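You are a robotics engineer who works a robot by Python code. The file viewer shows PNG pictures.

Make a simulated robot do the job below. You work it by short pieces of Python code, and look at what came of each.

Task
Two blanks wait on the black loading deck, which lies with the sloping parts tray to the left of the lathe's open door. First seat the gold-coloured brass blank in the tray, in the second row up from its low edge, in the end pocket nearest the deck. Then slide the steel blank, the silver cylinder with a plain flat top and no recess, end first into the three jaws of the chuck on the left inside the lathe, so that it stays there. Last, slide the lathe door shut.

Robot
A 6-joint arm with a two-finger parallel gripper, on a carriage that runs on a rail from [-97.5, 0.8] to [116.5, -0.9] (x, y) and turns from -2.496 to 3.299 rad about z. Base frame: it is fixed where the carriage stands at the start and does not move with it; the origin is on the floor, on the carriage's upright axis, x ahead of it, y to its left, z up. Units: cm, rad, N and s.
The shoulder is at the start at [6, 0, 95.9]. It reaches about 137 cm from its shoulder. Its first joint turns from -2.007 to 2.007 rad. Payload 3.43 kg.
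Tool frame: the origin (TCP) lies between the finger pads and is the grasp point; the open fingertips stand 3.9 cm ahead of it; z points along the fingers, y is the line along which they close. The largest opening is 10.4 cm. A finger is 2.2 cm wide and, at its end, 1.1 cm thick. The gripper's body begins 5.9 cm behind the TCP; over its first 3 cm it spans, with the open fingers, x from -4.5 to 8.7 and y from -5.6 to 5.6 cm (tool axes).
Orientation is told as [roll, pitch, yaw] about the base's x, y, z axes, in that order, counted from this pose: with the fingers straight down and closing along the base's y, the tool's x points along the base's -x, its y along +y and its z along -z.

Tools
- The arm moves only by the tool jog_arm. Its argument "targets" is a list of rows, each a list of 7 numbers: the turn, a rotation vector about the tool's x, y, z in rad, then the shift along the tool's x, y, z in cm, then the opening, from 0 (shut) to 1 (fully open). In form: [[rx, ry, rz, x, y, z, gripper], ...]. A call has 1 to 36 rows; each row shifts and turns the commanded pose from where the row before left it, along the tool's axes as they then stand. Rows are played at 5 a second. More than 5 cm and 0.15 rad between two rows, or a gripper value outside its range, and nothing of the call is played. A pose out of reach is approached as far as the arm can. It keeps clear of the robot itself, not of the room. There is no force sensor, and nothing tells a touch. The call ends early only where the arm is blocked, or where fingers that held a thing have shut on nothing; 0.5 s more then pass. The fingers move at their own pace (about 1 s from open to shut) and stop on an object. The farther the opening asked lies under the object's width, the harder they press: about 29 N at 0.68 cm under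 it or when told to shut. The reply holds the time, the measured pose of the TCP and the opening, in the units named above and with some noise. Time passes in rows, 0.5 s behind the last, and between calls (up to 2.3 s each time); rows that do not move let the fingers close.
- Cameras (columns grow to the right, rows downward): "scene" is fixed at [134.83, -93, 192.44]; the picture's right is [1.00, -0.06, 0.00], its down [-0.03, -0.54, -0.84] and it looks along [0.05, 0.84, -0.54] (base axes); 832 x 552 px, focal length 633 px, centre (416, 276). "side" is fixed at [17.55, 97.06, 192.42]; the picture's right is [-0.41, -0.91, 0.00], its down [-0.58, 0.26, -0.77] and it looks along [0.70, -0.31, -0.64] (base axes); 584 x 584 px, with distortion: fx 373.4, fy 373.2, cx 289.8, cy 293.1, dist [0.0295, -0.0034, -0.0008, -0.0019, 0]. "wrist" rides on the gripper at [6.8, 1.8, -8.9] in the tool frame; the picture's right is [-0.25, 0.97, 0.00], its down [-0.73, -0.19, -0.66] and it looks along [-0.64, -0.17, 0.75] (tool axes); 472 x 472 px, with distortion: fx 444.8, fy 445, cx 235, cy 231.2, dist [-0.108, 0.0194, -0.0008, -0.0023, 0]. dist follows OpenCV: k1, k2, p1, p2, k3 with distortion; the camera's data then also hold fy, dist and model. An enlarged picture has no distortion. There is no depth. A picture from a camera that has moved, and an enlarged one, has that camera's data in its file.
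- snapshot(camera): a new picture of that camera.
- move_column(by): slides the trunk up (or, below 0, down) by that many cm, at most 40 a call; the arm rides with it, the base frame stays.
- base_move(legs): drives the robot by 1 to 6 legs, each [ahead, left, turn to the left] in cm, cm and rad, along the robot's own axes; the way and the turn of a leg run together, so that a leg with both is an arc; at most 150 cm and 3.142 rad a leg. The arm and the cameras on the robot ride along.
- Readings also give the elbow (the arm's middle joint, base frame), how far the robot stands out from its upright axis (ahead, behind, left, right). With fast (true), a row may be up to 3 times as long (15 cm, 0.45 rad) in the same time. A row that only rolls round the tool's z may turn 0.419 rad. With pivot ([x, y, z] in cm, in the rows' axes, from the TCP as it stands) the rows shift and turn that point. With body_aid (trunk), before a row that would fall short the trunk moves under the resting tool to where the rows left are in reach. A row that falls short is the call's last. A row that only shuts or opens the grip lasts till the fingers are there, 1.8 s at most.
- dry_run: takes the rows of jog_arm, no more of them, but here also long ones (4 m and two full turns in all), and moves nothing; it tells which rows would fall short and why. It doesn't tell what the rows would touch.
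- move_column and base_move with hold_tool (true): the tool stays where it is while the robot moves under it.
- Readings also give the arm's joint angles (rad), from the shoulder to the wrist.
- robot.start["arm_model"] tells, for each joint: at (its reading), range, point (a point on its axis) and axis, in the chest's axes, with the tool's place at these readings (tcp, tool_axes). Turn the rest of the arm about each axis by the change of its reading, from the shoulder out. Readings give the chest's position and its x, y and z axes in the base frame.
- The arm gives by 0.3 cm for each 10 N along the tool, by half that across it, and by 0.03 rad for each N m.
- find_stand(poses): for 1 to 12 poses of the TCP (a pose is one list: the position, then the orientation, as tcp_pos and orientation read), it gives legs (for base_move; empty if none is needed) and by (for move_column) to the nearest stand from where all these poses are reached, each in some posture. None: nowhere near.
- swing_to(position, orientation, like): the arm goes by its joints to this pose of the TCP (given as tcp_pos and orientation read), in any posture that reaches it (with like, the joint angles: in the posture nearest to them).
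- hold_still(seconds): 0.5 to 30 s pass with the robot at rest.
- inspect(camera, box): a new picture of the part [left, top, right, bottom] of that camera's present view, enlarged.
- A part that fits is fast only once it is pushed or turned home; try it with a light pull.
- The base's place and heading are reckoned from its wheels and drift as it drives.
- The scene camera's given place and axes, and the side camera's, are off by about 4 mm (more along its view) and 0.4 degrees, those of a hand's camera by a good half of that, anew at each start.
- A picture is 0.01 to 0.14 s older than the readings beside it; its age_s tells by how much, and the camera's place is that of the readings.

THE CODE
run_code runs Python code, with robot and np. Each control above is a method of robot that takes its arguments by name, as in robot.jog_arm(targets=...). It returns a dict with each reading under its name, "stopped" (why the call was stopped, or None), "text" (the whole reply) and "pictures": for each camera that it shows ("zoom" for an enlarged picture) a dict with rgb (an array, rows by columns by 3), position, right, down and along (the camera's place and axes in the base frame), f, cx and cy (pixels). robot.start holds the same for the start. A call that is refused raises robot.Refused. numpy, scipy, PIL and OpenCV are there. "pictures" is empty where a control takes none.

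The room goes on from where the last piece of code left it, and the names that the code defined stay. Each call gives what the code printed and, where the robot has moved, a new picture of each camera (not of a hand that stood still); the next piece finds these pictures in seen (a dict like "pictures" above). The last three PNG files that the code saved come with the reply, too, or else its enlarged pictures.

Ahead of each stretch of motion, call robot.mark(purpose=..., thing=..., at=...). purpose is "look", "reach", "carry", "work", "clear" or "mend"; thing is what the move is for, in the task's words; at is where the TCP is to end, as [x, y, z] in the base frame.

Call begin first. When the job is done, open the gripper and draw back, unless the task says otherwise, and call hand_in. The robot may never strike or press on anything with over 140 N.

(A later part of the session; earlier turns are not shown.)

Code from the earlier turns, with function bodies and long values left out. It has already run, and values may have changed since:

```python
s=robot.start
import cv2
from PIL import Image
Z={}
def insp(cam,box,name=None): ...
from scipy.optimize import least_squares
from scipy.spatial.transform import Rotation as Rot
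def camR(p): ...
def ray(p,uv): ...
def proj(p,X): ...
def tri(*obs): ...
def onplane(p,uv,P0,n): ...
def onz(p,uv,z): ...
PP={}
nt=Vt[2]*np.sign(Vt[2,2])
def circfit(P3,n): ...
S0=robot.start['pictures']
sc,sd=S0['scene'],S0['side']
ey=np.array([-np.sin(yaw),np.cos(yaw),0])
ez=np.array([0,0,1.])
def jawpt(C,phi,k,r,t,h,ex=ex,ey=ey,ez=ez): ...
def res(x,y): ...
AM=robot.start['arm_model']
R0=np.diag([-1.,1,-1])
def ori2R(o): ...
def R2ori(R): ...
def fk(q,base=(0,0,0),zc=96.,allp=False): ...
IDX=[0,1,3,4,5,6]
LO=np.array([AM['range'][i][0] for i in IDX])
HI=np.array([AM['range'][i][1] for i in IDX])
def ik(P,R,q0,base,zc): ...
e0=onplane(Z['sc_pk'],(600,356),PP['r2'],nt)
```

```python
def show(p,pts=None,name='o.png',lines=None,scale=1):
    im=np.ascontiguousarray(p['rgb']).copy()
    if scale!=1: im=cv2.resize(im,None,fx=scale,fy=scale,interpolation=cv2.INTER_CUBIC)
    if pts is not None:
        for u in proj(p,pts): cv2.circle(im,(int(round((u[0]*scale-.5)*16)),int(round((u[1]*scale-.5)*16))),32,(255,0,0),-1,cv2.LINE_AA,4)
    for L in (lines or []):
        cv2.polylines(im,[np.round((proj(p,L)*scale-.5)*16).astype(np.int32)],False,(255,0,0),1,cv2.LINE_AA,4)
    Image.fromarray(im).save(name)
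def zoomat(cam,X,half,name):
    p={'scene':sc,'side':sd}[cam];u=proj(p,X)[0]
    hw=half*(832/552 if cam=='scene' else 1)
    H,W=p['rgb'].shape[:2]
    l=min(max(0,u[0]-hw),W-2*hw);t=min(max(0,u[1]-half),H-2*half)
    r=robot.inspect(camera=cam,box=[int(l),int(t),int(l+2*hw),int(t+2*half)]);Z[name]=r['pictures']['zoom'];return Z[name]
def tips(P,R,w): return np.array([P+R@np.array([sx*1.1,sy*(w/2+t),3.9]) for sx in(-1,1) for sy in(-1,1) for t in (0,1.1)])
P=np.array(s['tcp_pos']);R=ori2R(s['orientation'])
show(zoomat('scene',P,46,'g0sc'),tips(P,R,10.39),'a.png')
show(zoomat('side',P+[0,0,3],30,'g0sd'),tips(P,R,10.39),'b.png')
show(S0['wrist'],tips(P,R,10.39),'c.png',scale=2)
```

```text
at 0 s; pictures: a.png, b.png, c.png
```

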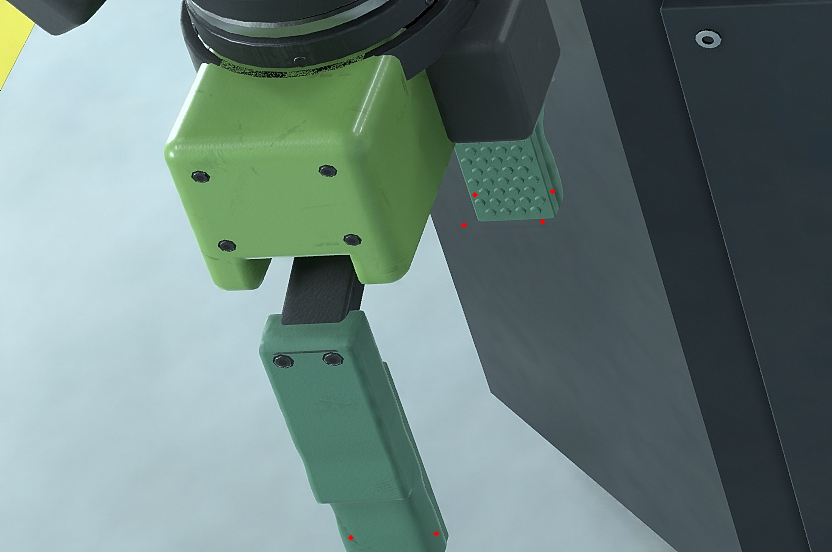

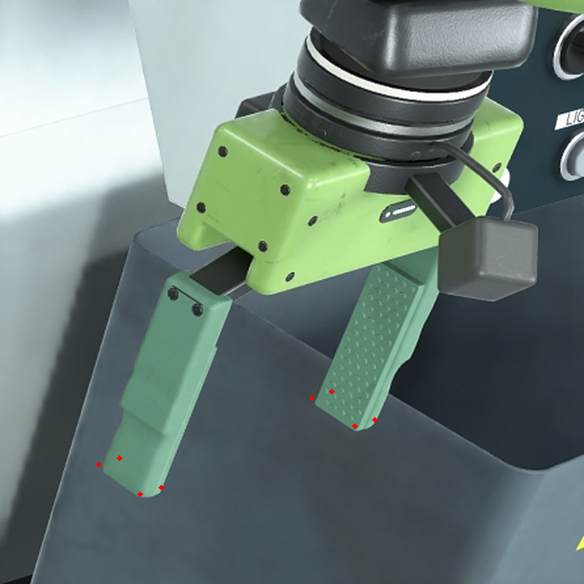

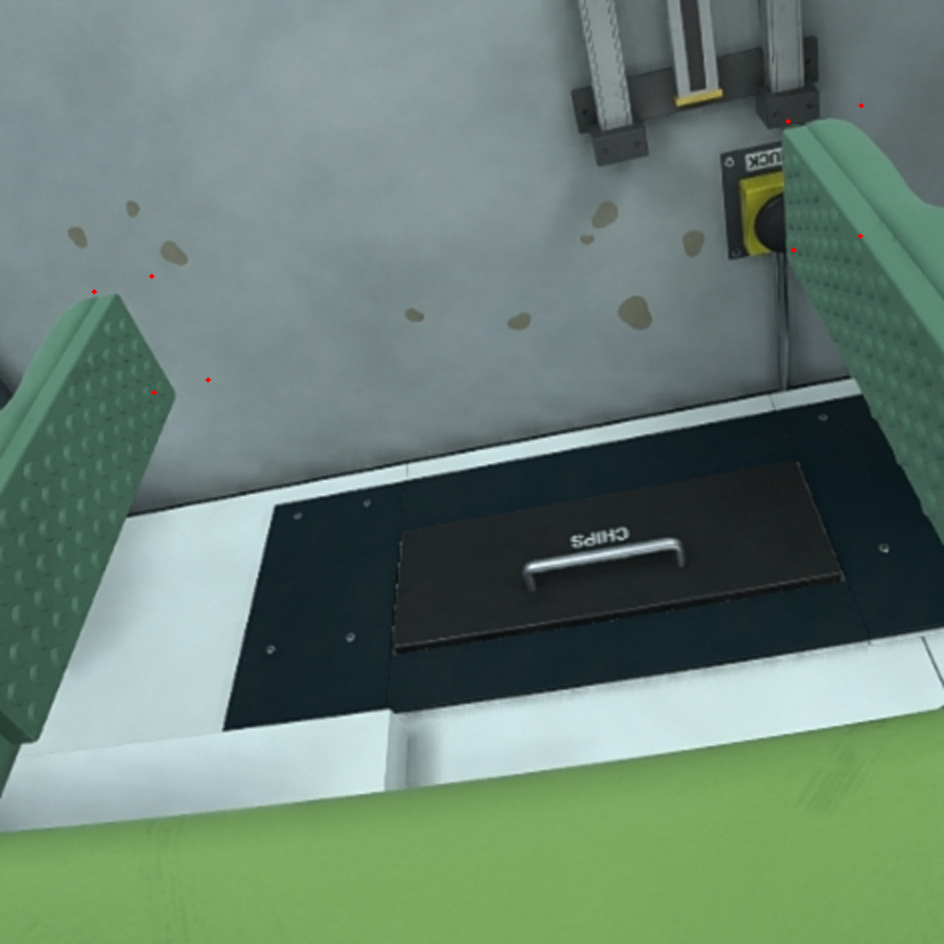

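```python
for i in range(4):
    r=robot.snapshot(camera='wrist');p=r['pictures']['wrist'];print([k for k in r],p['position'],p['right'],p['along'])
print(r['text'])
Rz=lambda a:Rot.from_euler('z',a).as_matrix()
Ry=lambda a:Rot.from_euler('y',a).as_matrix()
Rx=lambda a:Rot.from_euler('x',a).as_matrix()
BR=np.array([78.89,55.77,71.27]);ST=np.array([90.03,57.58,71.27]);PK=np.array([72.5,116.08,95.22])
Rtray=Rot.from_rotvec(np.cross(ez,nt)/np.linalg.norm(np.cross(ez,nt))*np.arccos(nt[2])).as_matrix()
for bx in [40,45,50]:
  for al in [0.35,0.44]:
    base=(bx,-0.35,-0.005)
    Rg=Rz(1.2)@Ry(-al)@R0; Pg=BR-1.8*ez-1.9*Rg[:,2]
    Rp=Rtray@Rz(1.45)@Ry(-al)@R0; Pp=PK+(5.0-1.8)*nt-1.9*Rp[:,2]
    print(bx,al,'grasp',ik(Pg,Rg,[-1,.8,0,2,0,.5,0],base,96))
    print('   place',ik(Pp,Rp,[-1.3,1,0,.8,0,1,0],base,96),'pre',ik(Pp+6*nt,Rp,[-1.3,1,0,.8,0,1,0],base,96))
  print('   steel',ik(ST+[0,0,.8],Rz(0.6)@R0,[-1,.8,0,2,0,.5,0],base,96))
Rc=Rx(np.pi/2)@R0;print(Rc)
for q0 in ([-.2,.8,0,1,1.5,1.3,0],[-.2,.8,0,1,-1.5,-1.3,0],[-.2,.8,0,1,-1.5,1.3,0]):
    print('chuck',ik(np.array([220.3,41.5,121.5]),Rc,q0,(116,-.9,0),96))
```

```text
['stopped', 'text', 'taken', 'pictures'] [ 89.4  -20.51 120.09] [0.253 0.968 0.   ] [ 0.636 -0.166 -0.754]
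['stopped', 'text', 'taken', 'pictures'] [ 89.4  -20.51 120.09] [0.253 0.968 0.   ] [ 0.636 -0.166 -0.754]
['stopped', 'text', 'taken', 'pictures'] [ 89.4  -20.51 120.09] [0.253 0.968 0.   ] [ 0.636 -0.166 -0.754]
['stopped', 'text', 'taken', 'pictures'] [ 89.4  -20.51 120.09] [0.253 0.968 0.   ] [ 0.636 -0.166 -0.754]
taken
40 0.35 grasp (array([-1.024,  0.858,  0.   ,  2.342, -0.156, -0.408, -0.027]), 0.0)
   place (array([-1.388,  1.123,  0.   ,  0.591, -0.182,  1.041, -0.04 ]), 0.0) pre (array([-1.398,  1.118,  0.   ,  0.476, -0.176,  1.161, -0.053]), 0.0)
40 0.44 grasp (array([-1.018,  0.872,  0.   ,  2.382, -0.152, -0.551, -0.04 ]), 0.0)
   place (array([-1.385,  1.068,  0.   ,  0.741, -0.19 ,  0.858, -0.024]), 0.0) pre (array([-1.396,  1.047,  0.   ,  0.663, -0.182,  0.958, -0.034]), 0.0)
   steel (array([-0.926,  0.876,  0.   ,  1.994, -0.   ,  0.271,  0.321]), 0.0)
45 0.35 grasp (array([-1.102,  0.858,  0.   ,  2.395, -0.08 , -0.461, -0.026]), 0.0)
   place (array([-1.433,  1.096,  0.   ,  0.656, -0.206,  1.013,  0.019]), 0.0) pre (array([-1.443,  1.086,  0.   ,  0.554, -0.198,  1.125,  0.005]), 0.0)
45 0.44 grasp (array([-1.098,  0.874,  0.   ,  2.435, -0.08 , -0.607, -0.031]), 0.0)
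   place (array([-1.431,  1.047,  0.   ,  0.791, -0.222,  0.839,  0.041]), 0.0) pre (array([-1.442,  1.025,  0.   ,  0.716, -0.211,  0.937,  0.028]), 0.0)
   steel (array([-0.983,  0.862,  0.   ,  2.062, -0.   ,  0.219,  0.378]), 0.0)
50 0.35 grasp (array([-1.186,  0.859,  0.   ,  2.44 , -0.013, -0.508, -0.006]), 0.0)
   place (array([-1.478,  1.079,  0.   ,  0.698, -0.228,  0.999,  0.077]), 0.0) pre (array([-1.489,  1.066,  0.   ,  0.601, -0.218,  1.108,  0.061]), 0.0)
50 0.44 grasp (array([-1.186,  0.878,  0.   ,  2.48 , -0.014, -0.656, -0.007]), 0.0)
   place (array([-1.477,  1.033,  0.   ,  0.825, -0.253,  0.83 ,  0.106]), 0.0) pre (array([-1.488,  1.01 ,  0.   ,  0.75 , -0.239,  0.928,  0.089]), 0.0)
   steel (array([-1.045,  0.85 ,  0.   ,  2.122, -0.   ,  0.17 ,  0.44 ]), 0.0)
[[-1.  0.  0.]
 [ 0.  0.  1.]
 [ 0.  1. -0.]]
chuck (array([-0.21 ,  0.89 ,  0.   ,  1.096,  1.656,  1.379, -0.423]), 0.0)
chuck (array([-0.21 ,  0.89 ,  0.   ,  1.096, -1.485, -1.379,  2.718]), 0.0)
chuck (array([-0.21 ,  0.89 ,  0.   ,  1.096,  1.656,  1.379, -0.423]), 0.0)
at 0 s; pictures: none, as the robot has not moved
```

```python
from scipy.spatial.transform import Slerp
from scipy.interpolate import CubicSpline
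al=0.30
Rg=Rz(1.0)@Ry(-al)@R0; Pg=BR-1.9*ez-2.0*Rg[:,2]
print('grasp',Pg,ik(Pg,Rg,[-1,.8,0,2,0,.5,0],(0,0,0),96))
for yw in [0.7,0.8,0.9,1.0]:
    Rg=Rz(yw)@Ry(-al)@R0; Pg=BR-1.9*ez-2.0*Rg[:,2]
    d=Rz(yw).T@(ST-BR)
    print(yw,'steel rel',d,ik(Pg,Rg,[-1,.8,0,2,0,.5,0],(0,0,0),96))
for bx in [45,50,55]:
    Rp=Rtray@Rz(1.45)@Ry(-al)@R0; Pp=PK+(5.0-1.9)*nt-2.0*Rp[:,2]
    print(bx,'place',ik(Pp,Rp,[-1.3,1,0,.8,0,1,0],(bx,-.4,0),96),'pre',ik(Pp+6*nt,Rp,[-1.3,1,0,.8,0,1,0],(bx,-.4,0),96))
CMD={'P':fk(AM['at'])[0],'R':R0.copy(),'g':1.0}
LOG=[]
def bez(ctrl,n=200):
    t=np.linspace(0,1,n)[:,None];pts=[np.array(c,float)[None]*np.ones((n,1)) for c in ctrl]
    while len(pts)>1: pts=[a*(1-t)+b*t for a,b in zip(pts[:-1],pts[1:])]
    return pts[0]
def path(P1,R1=None,via=(),step=4.5,rstep=0.13,ease=True,n=None,rfun=None):
    P0,Ra=CMD['P'],CMD['R'];R1=Ra if R1 is None else R1
    B=bez([P0,*via,P1]);sl=np.r_[0,np.cumsum(np.linalg.norm(np.diff(B,axis=0),axis=1))]
    ang=np.linalg.norm(Rot.from_matrix(Ra.T@R1).as_rotvec())
    need=max(sl[-1]/step,ang/rstep,1e-6)
    for m in range(n or 1,200):
        w=np.ones(m)
        if ease: w=np.minimum(1,np.minimum(np.arange(1,m+1),np.arange(m,0,-1))/3)
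        if n or w.sum()/w.max()>=need: break
    u=np.cumsum(w)/w.sum();u=np.minimum(u,1)
    S=Slerp([0,1],Rot.from_matrix([Ra,R1]))
    return [(np.array([np.interp(k*sl[-1],sl,B[:,j]) for j in range(3)]) if sl[-1]>1e-9 else P0.copy(), rfun(k) if rfun else S(k).as_matrix()) for k in u]
def torows(poses,g=None):
    P,R=CMD['P'],CMD['R'];rows=[]
    gs=np.full(len(poses),CMD['g']) if g is None else (np.full(len(poses),g) if np.isscalar(g) else g)
    for (p,r),gg in zip(poses,gs):
        rows.append([*map(float,Rot.from_matrix(R.T@r).as_rotvec()),*map(float,R.T@(p-P)),float(gg)]);P,R=p,r
    return rows
def rep(r):
    global LAST
    LAST=r;LOG.append(r)
    print('stopped',r['stopped']);print(r['text'])
    P=np.array(r['tcp_pos']);R=ori2R(r['orientation'])
    print('meas-cmd',P-CMD['P'],Rot.from_matrix(R@CMD['R'].T).as_rotvec())
def go(poses,g=None,**kw):
    rows=torows(poses,g);r=robot.jog_arm(targets=rows,**kw)
    CMD['P'],CMD['R'],CMD['g']=poses[-1][0].copy(),poses[-1][1].copy(),rows[-1][6]
    rep(r);return r
def dry(poses,g=None): print(len(poses),robot.dry_run(targets=torows(poses,g))['text'])
Rg=Rz(0.8)@Ry(-al)@R0; Pg=BR-1.9*ez-2.0*Rg[:,2]
Ppre=Pg-8*Rg[:,2]
pl=path(Ppre,Rg,via=[Ppre-16*Rg[:,2]+[4,-8,0]]);dry(pl);print(Ppre)
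```

```text
grasp [78.571 55.273 71.281] (array([-0.626,  0.982,  0.   ,  1.68 ,  0.503,  0.226, -0.851]), 0.0)
0.7 steel rel [ 9.686 -5.792  0.   ] (array([-0.649,  0.979,  0.   ,  1.692,  0.087,  0.172, -0.134]), 0.0)
0.8 steel rel [ 9.06 -6.73  0.  ] (array([-0.641,  0.979,  0.   ,  1.69 ,  0.261,  0.182, -0.408]), 0.0)
0.9 steel rel [ 8.343 -7.601  0.   ] (array([-0.633,  0.981,  0.   ,  1.686,  0.401,  0.201, -0.649]), 0.0)
1.0 steel rel [ 7.542 -8.396  0.   ] (array([-0.626,  0.982,  0.   ,  1.68 ,  0.503,  0.226, -0.851]), 0.0)
45 place (array([-1.429,  1.132,  0.   ,  0.561, -0.199,  1.12 ,  0.006]), 0.0) pre (array([-1.439,  1.136,  0.   ,  0.425, -0.192,  1.253, -0.011]), 0.0)
50 place (array([-1.474,  1.111,  0.   ,  0.612, -0.217,  1.101,  0.062]), 0.0) pre (array([-1.484,  1.109,  0.   ,  0.49 , -0.21 ,  1.224,  0.044]), 0.0)
55 place (array([-1.519,  1.099,  0.   ,  0.641, -0.234,  1.095,  0.115]), 0.0) pre (array([-1.53 ,  1.095,  0.   ,  0.523, -0.226,  1.216,  0.096]), 0.0)
22 would fall short: row 15, 16, 17, 18, 19, 20, 21, 22 (row 15: the arm would meet the robot's body; short by 2.2 cm and 0.017 rad; no clear posture reaches the last pose from here; with body_aid the robot looks for a place from which the rows are in reach)
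[76.831 53.65  78.923]
at 0 s; pictures: scene, wrist, side
```

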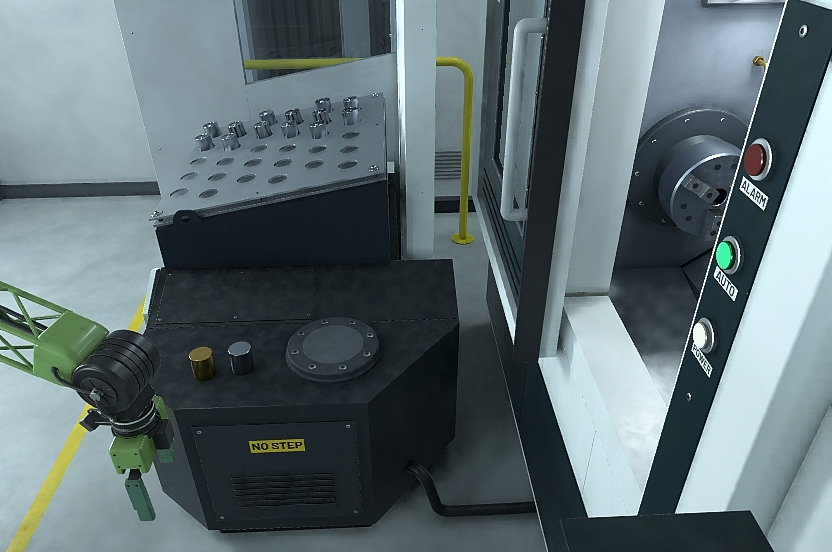

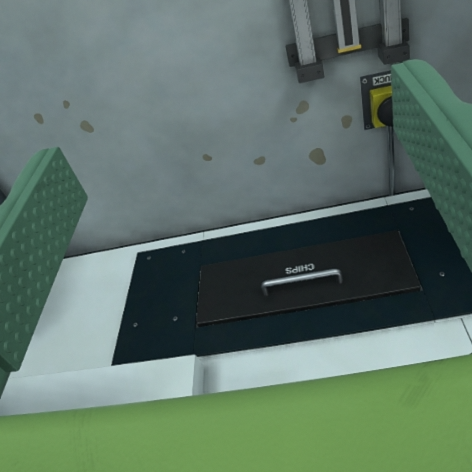

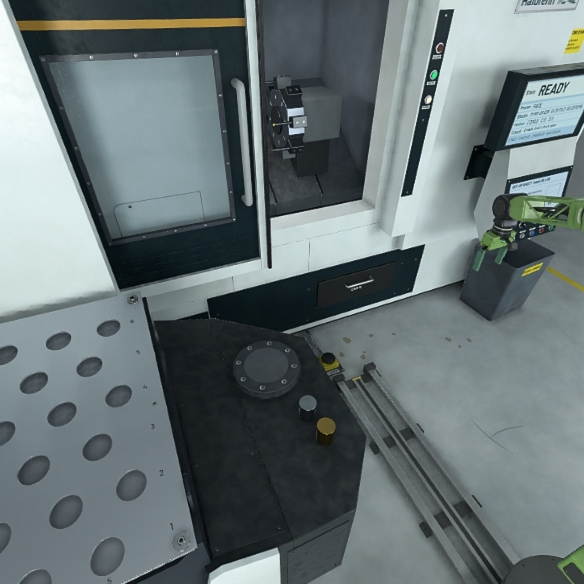

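```python
def jpath(q0,q1,base,zc,n=30):
    return [fk(np.array(q0)+(np.array(q1)-np.array(q0))*k,base,zc) for k in np.linspace(0,1,n+1)[1:]]
def fixR(pl): return [(p,Rot.from_matrix(r).as_matrix()) for p,r in pl]
q0=np.array(AM['at'])
for k in [12,13,14,15]: print(k+1,ik(*pl[k],[-.5,.8,0,1.6,0,.5,0],(0,0,0),96))
for q1 in ([-1.2,.709,0,1.243,0,1.189,-.243],[-1.2,1.1,0,.6,0,1.1,0],[1.7,.8,0,1.6,0,.7,0],[-0.2,.9,0,1.1,1.65,1.38,-.42],[-0.6,.5,0,1.9,0.8,-0.9,0]):
    dry(fixR(jpath(q0,q1,(0,0,0),96)))
```

```text
13 (array([-0.299,  0.623,  0.   ,  1.816,  0.119,  0.534, -0.276]), 0.0)
14 (array([-0.348,  0.64 ,  0.   ,  1.826,  0.128,  0.491, -0.277]), 0.0)
15 (array([-0.397,  0.66 ,  0.   ,  1.831,  0.136,  0.45 , -0.277]), 0.0)
16 (array([-0.444,  0.684,  0.   ,  1.83 ,  0.143,  0.411, -0.279]), 0.0)
30 would fall short: row 13, 14, 15, 16, 17, 18, 19, 20, 21, 22, 23, 24, 25, 26, 27, 28, 29, 30 (row 13: the arm would meet the robot's body; short by 1.1 cm and 0.017 rad; another posture of the arm reaches the last pose; with body_aid the robot looks for a place from which the rows are in reach)
30 would fall short: row 13, 14, 15, 16, 17, 18, 19, 20, 21, 22, 23, 24, 25, 26, 27, 28, 29, 30 (row 13: the arm would meet the robot's body; short by 1.2 cm and 0.017 rad; another posture of the arm reaches the last pose; with body_aid the robot looks for a place from which the rows are in reach)
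30 would fall short: row 3, 4, 5, 6, 7, 8, 9, 10, 11, 12, 13, 14, 15, 16, 17, 18, 19, 20, 21, 22, 23, 24, 25, 26, 27, 28, 29, 30 (row 3: the arm would meet the robot's body; short by 1.9 cm and 0.017 rad; another posture of the arm reaches the last pose; with body_aid the robot looks for a place from which the rows are in reach)
30 every row is in reach
30 would fall short: row 22, 23, 24, 25, 26, 27, 28, 29, 30 (row 22: the arm would meet the robot's body; short by 0.4 cm and 0.017 rad; no clear posture reaches the last pose from here; with body_aid the robot looks for a place from which the rows are in reach)
at 0 s; pictures: scene, wrist, side
```

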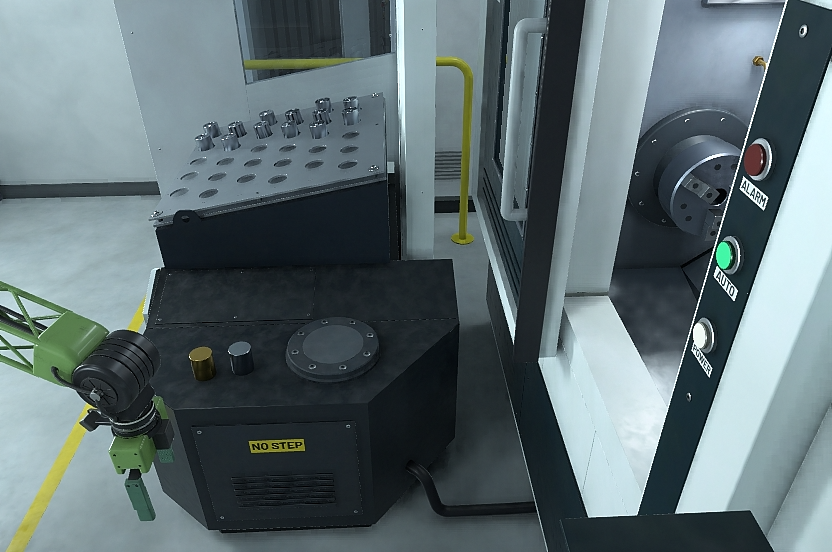

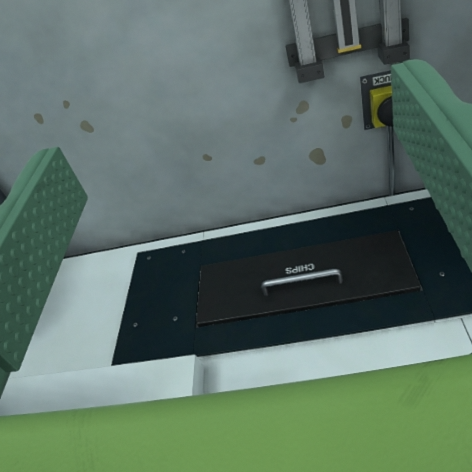

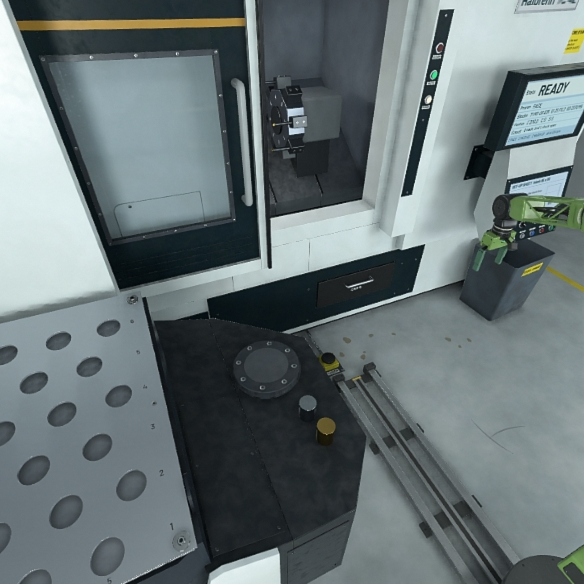

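```python
def pose(P,R): return [*map(float,P),*map(float,R2ori(R))]
def fs(*L): return robot.find_stand(poses=[pose(*a) for a in L])['text'].replace('\n',' ')
gb=(BR+[0,0,.5],Rz(1.0)@R0);gs=(ST+[0,0,.8],Rz(0.6)@R0)
Rp=Rtray@Rz(1.4)@R0;pk=(PK+5.5*nt,Rp);pk2=(PK+12*nt,Rp)
ch=(np.array([220.3,41.5,121.5]),Rc)
Rd=Ry(-np.pi/2)@R0
print('brass',fs(gb));print('steel',fs(gs));print('pk',fs(pk,pk2));print('all',fs(gb,gs,pk,pk2));print('chuck',fs(ch))
print('door',fs((np.array([164,51,135.]),Rd),(np.array([164,-28,135.]),Rd)))
print('door+chuck',fs(ch,(np.array([164,51,135.]),Rd),(np.array([164,-28,135.]),Rd)))
for a in [.3,.4,.5,.6,.8,1.0,1.3]:
    print(a,fs((np.array([6+80*np.cos(a),80*np.sin(a),105]),Rz(a)@R0),(np.array([6+80*np.cos(a),-80*np.sin(a),105]),Rz(-a)@R0)))
```

```text
brass legs: [[0.0, 0.0, 0.524]] by: 0.0
steel legs: [[6.91, -0.05, 0.0], [0.0, 0.0, 0.262]] by: 0.0
pk legs: None by: None
all legs: None by: None
chuck legs: [[116.09, -0.91, 0.0]] by: 20.0
code16:3: UserWarning: Gimbal lock detected. Setting third angle to zero since it is not possible to uniquely determine all angles.
  def fs(*L): return robot.find_stand(poses=[pose(*a) for a in L])['text'].replace('\n',' ')
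door legs: [[68.26, -0.54, 0.0], [0.0, 0.0, -0.524]] by: 10.0
door+chuck legs: None by: None
0.3 legs: [] by: 0.0
0.4 legs: [[-6.73, 0.05, 0.0]] by: 0.0
0.5 legs: [[22.97, -0.18, 0.0], [0.0, 0.0, 0.524]] by: 0.0
0.6 legs: [[6.91, -0.05, 0.0], [0.0, 0.0, 0.524]] by: 0.0
0.8 legs: [[0.0, 0.0, -0.524]] by: 0.0
1.0 legs: [[15.76, -0.12, 0.0]] by: 0.0
1.3 legs: [] by: 0.0
at 0 s; pictures: scene, wrist, side
```

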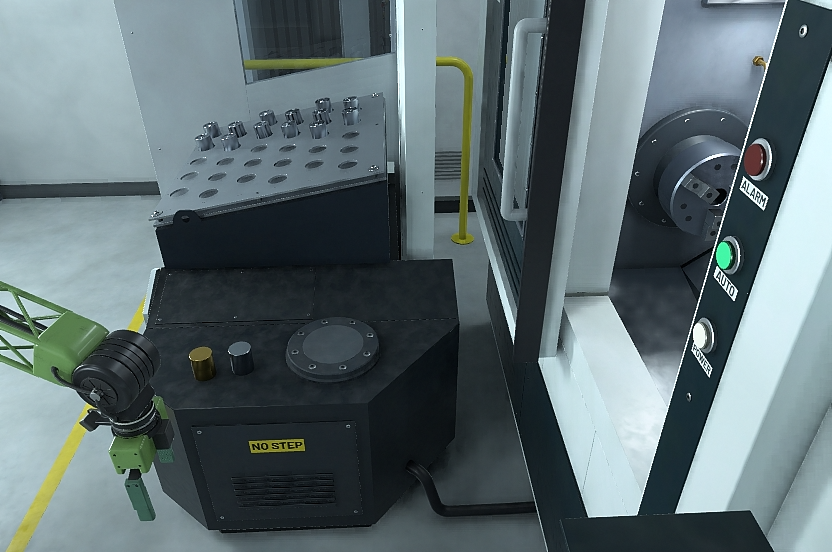

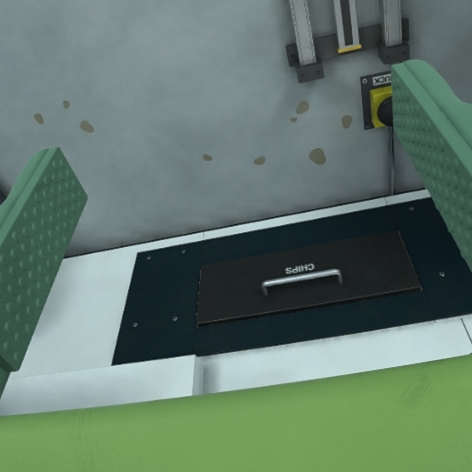

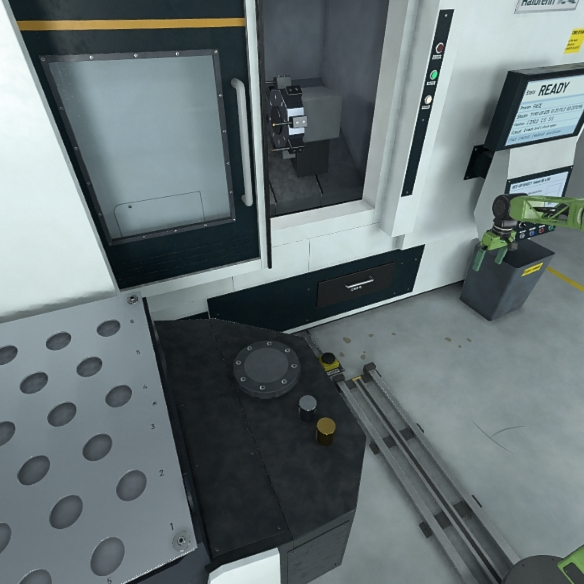

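```python
al=0.26;yawb=0.615
Rg=Rz(yawb)@Ry(-al)@R0; Pg=BR-1.9*ez-2.0*Rg[:,2]
def fkr(r):
    b=r['robot x, y, heading'];c=r['chest position'];ax=np.array(r['chest axes'])
    return fk(r['joint angles'],(c[0],c[1],np.arctan2(ax[0][1],ax[0][0])),c[2])
robot.mark(purpose='reach',thing='brass blank',at=[float(v) for v in Pg])
r=robot.base_move(legs=[[0,0,0.62]]);rep(r)
print(fkr(r), Rz(0.62)@CMD['P'])
```

```text
stopped None
time: 2.2
tcp_pos: [91.02, 38.09, 110.98]
orientation: [0.0, 0.001, 0.625]
grip_width: 10.39
joint angles: [0.243, 0.709, 0.0, 1.243, -0.002, 1.189, -0.243]
elbow: [49.91, 21.52, 145.06]
trunk travel left (down, up): [-57.4, 41.6]
robot x, y, heading: [0.19, 0.26, 0.627]
stands out: [120.5, 105.2, 82.1, 93.3]
chest position: [0.05, 0.04, 96.0]
chest axes: [[0.8113, 0.5846, 0.0], [-0.5846, 0.8113, 0.0], [0.0, 0.0, 1.0]]
meas-cmd [-5.12 60.43 -0.08] [-0.     0.001  0.625]
(array([ 91.145,  38.073, 111.097]), array([[-0.811, -0.585,  0.001],
       [-0.585,  0.811, -0.001],
       [-0.   , -0.002, -1.   ]])) [ 91.227  37.679 111.06 ]
at 2 s; pictures: scene, wrist, side
```

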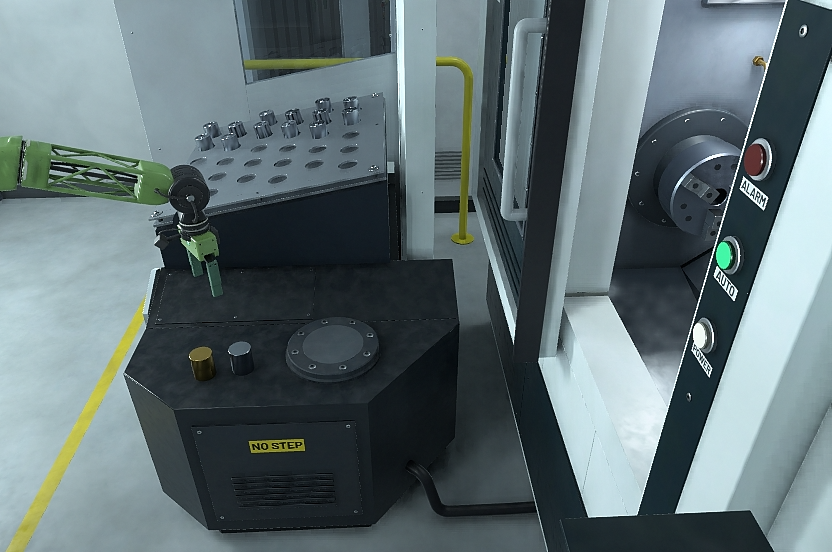

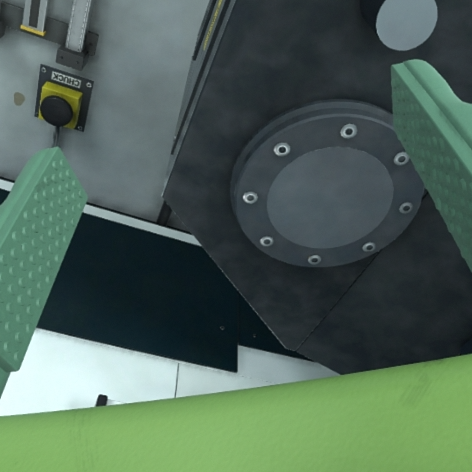

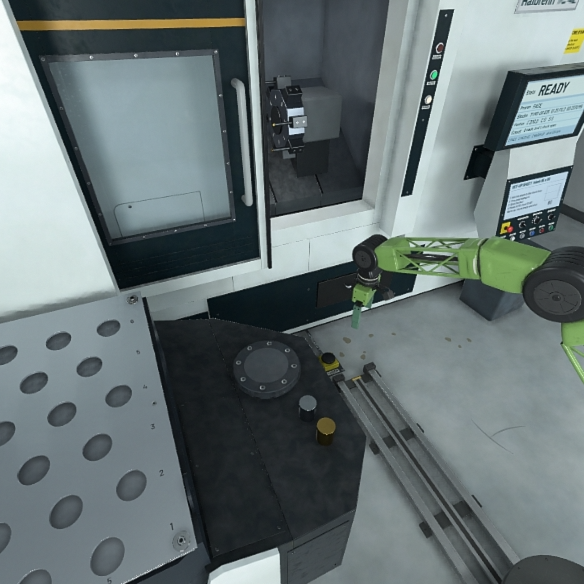

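```python
def chest(r):
    ax=np.array(r['chest axes']);return np.array(r['chest position'],float),Rz(np.arctan2(ax[0][1],ax[0][0]))
def rebase(r0,r1):
    c0,A0=chest(r0);c1,A1=chest(r1)
    CMD['P']=c1+A1@A0.T@(CMD['P']-c0);CMD['R']=A1@A0.T@CMD['R']
rebase(robot.start,LAST)
STOP={'s0':(robot.start,S0),'s1':(LAST,dict(seen))}
zoomat('scene',CMD['P'],46,'g1sc');zoomat('side',CMD['P'],40,'g1sd')
Ppre=Pg+np.array([-1.0,-0.7,8.0])
pl=path(Ppre,Rg,via=[Ppre+[0,-1,12]]);dry(pl)
r=go(pl)
STOP['s2']=(r,r['pictures'])
P,R=fkr(r);print(P)
def circ(C,n,rad,m=48):
    n=np.array(n,float);n/=np.linalg.norm(n);a=np.cross(n,[0.3,0.5,0.1]);a/=np.linalg.norm(a);b=np.cross(n,a)
    t=np.linspace(0,2*np.pi,m+1)[:,None];return C+rad*(np.cos(t)*a+np.sin(t)*b)
Ls=[circ(BR,ez,3.26),circ(ST,ez,3.26)]
show(zoomat('scene',P-[0,0,3],46,'g2sc'),tips(P,R,10.39),'a.png',Ls)
show(zoomat('side',P-[0,0,3],40,'g2sd'),tips(P,R,10.39),'b.png',Ls)
show(r['pictures']['wrist'],tips(P,R,10.39),'c.png',Ls,scale=2)
```

```text
11 every row is in reach
stopped None
time: 4.9
tcp_pos: [77.5, 54.8, 79.29]
orientation: [-0.001, -0.258, 0.618]
grip_width: 10.39
joint angles: [0.01, 0.867, 0.0, 1.731, -0.002, 0.283, -0.002]
elbow: [50.07, 35.44, 136.93]
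joints allow a turn about the tool's z of: [2.967, -2.967]
trunk travel left (down, up): [-57.4, 41.6]
robot x, y, heading: [0.19, 0.25, 0.627]
stands out: [120.5, 105.2, 82.1, 93.3]
chest position: [0.04, 0.02, 96.0]
chest axes: [[0.811, 0.585, 0.0001], [-0.585, 0.811, 0.0], [-0.0001, -0.0001, 1.0]]
meas-cmd [ 0.03   0.027 -0.013] [-0.002  0.001  0.003]
[77.531 54.792 79.423]
Traceback (most recent call last):
  File "code18", line 21, in <module>
    show(r['pictures']['wrist'],tips(P,R,10.39),'c.png',Ls,scale=2)
         ~~~~~~~~~~~~~^^^^^^^^^
KeyError: 'wrist'
at 5 s; pictures: scene, wrist, side, a.png, b.png
```

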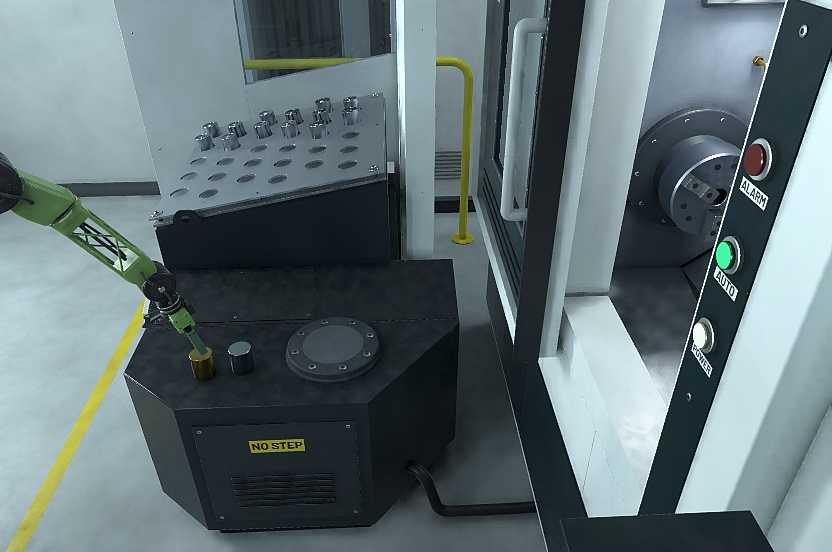

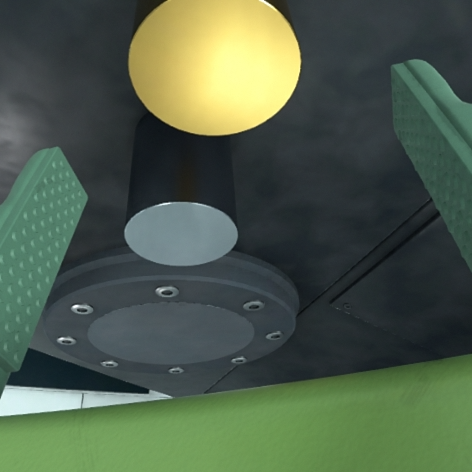

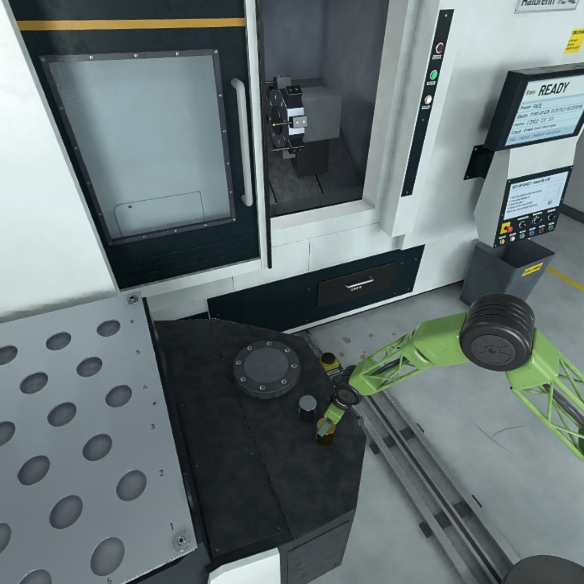

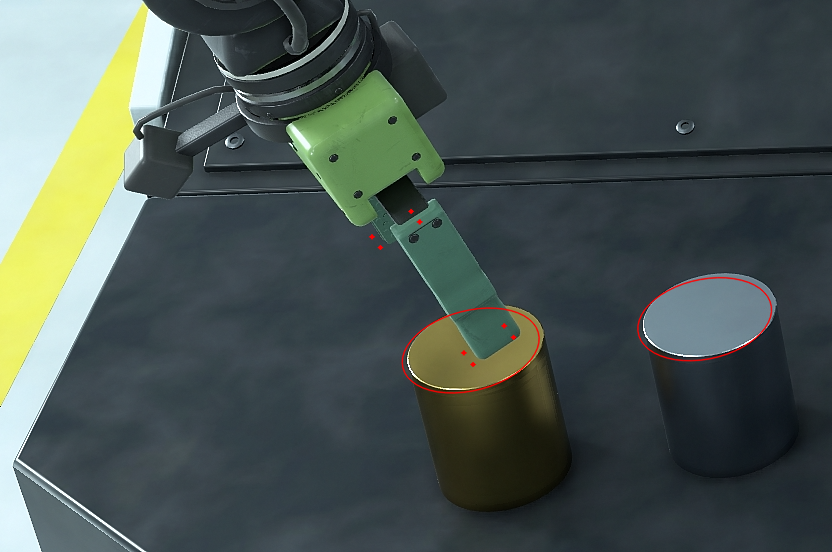

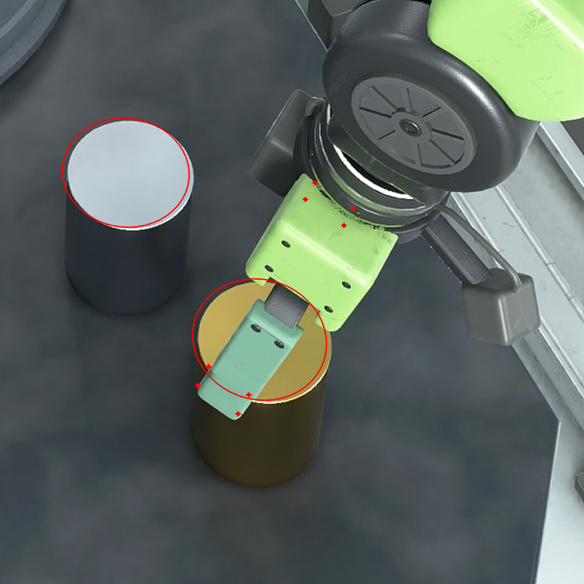

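```python
STOP['s2']=(LAST,dict(seen))
def insp(cam,box,name=None):
    p=robot.inspect(camera=cam,box=[int(v) for v in box])['pictures']['zoom']
    if name: Z[name]=p
    return p
insp('scene',[275,308,392,388],'sc_cov');insp('side',[226,330,306,410],'sd_cov')
insp('wrist',[40,180,310,450],'w2_cov')
insp('wrist',[20,125,120,225],'w2_L');insp('wrist',[355,45,455,145],'w2_R');insp('wrist',[115,0,315,200],'w2_br')
def tile(names,fn):
    ims=[Z[n]['rgb'] if isinstance(n,str) else n for n in names];H=max(i.shape[0] for i in ims)
    Image.fromarray(np.hstack([np.pad(i,((0,H-i.shape[0]),(0,0),(0,0))) for i in ims])).save(fn)
tile(['sc_cov','sd_cov'],'a.png');tile(['w2_cov','w2_br'],'b.png');tile(['w2_L','w2_R'],'c.png')
print({a:b for a,b in Z['w2_L'].items() if a!='rgb'})
for k,(r,pics) in STOP.items():
    p=pics['wrist'];P,R=fkr(r);R=Rot.from_matrix(R).as_matrix()
    print(k,R.T@(p['position']-P),(camR(p)@R).ravel().round(4).tolist())
    P,R=np.array(r['tcp_pos']),ori2R(r['orientation'])
    print(k,R.T@(p['position']-P),(camR(p)@R).ravel().round(4).tolist())
```

```text
{'position': array([69.25, 51.15, 86.28]), 'right': array([-0.362,  0.93 ,  0.063]), 'down': array([0.547, 0.157, 0.822]), 'along': array([ 0.754,  0.333, -0.566]), 'f': 1991.7, 'cx': 989.7, 'cy': 494.2, 'age_s': 0.043}
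s0 [ 6.785  1.809 -8.998] [-0.2528, 0.9675, -0.0001, -0.7298, -0.1908, -0.6565, -0.6352, -0.1659, 0.7543]
s0 [ 6.77  1.76 -9.13] [-0.2529, 0.9675, -0.0002, -0.7294, -0.1908, -0.657, -0.6356, -0.166, 0.7539]
s1 [ 6.835  1.83  -9.008] [-0.2544, 0.9671, -0.003, -0.7291, -0.1938, -0.6565, -0.6354, -0.1648, 0.7544]
s1 [ 6.755  1.76  -9.113] [-0.2543, 0.9671, -0.0015, -0.7283, -0.1925, -0.6577, -0.6363, -0.1662, 0.7533]
s2 [ 6.792  1.824 -8.911] [-0.2523, 0.9677, 0.0003, -0.7307, -0.1903, -0.6556, -0.6343, -0.1656, 0.7551]
s2 [ 6.763  1.796 -9.016] [-0.2515, 0.9679, -0.0001, -0.7292, -0.1895, -0.6576, -0.6365, -0.1654, 0.7534]
at 5 s; pictures: a.png, b.png, c.png
```

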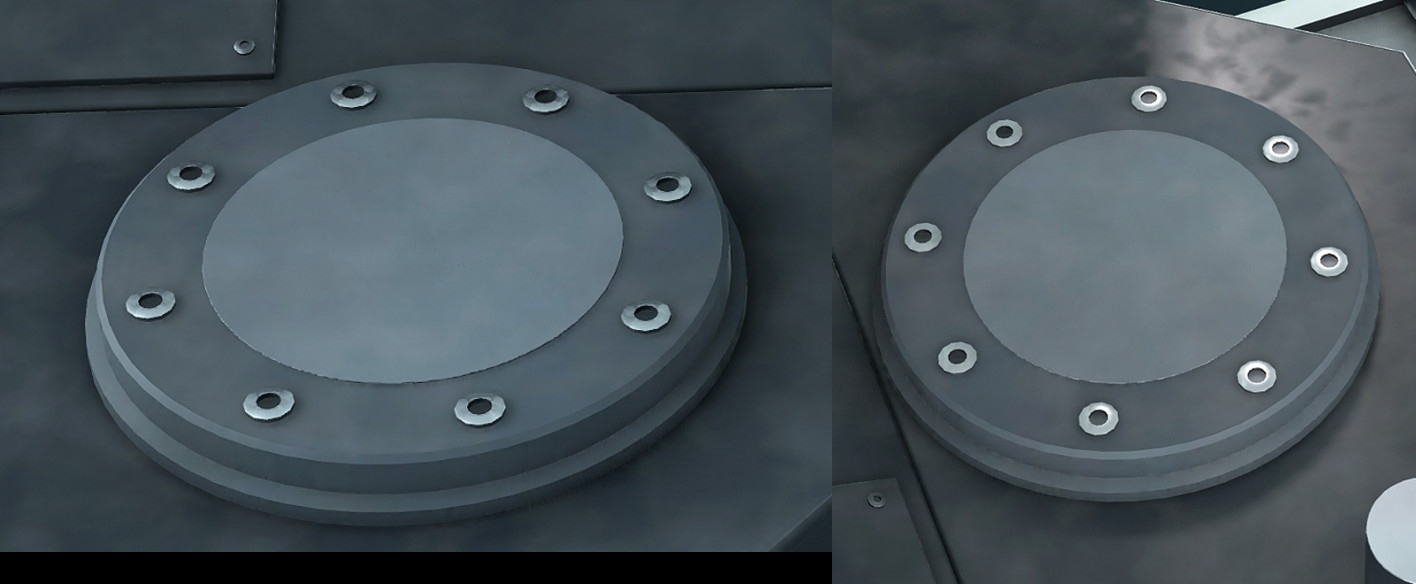

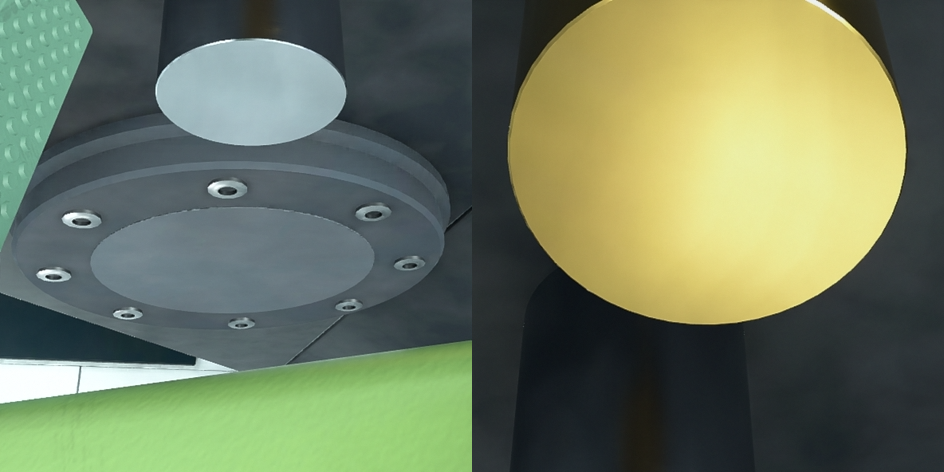

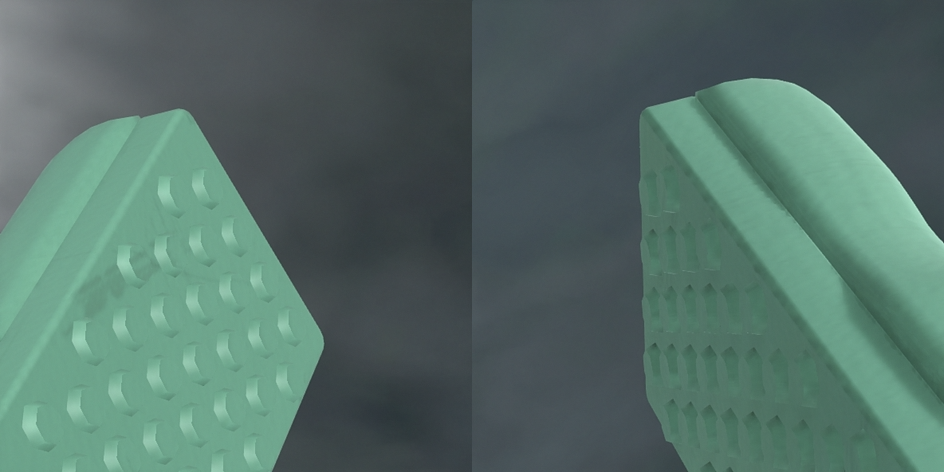

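```python
tile(['g1sc','g1sd'],'a.png')
show(STOP['s1'][1]['wrist'],None,'b.png',scale=2)
tile(['g2sc','g2sd'],'c.png')
```

```text
at 5 s; pictures: a.png, b.png, c.png
```

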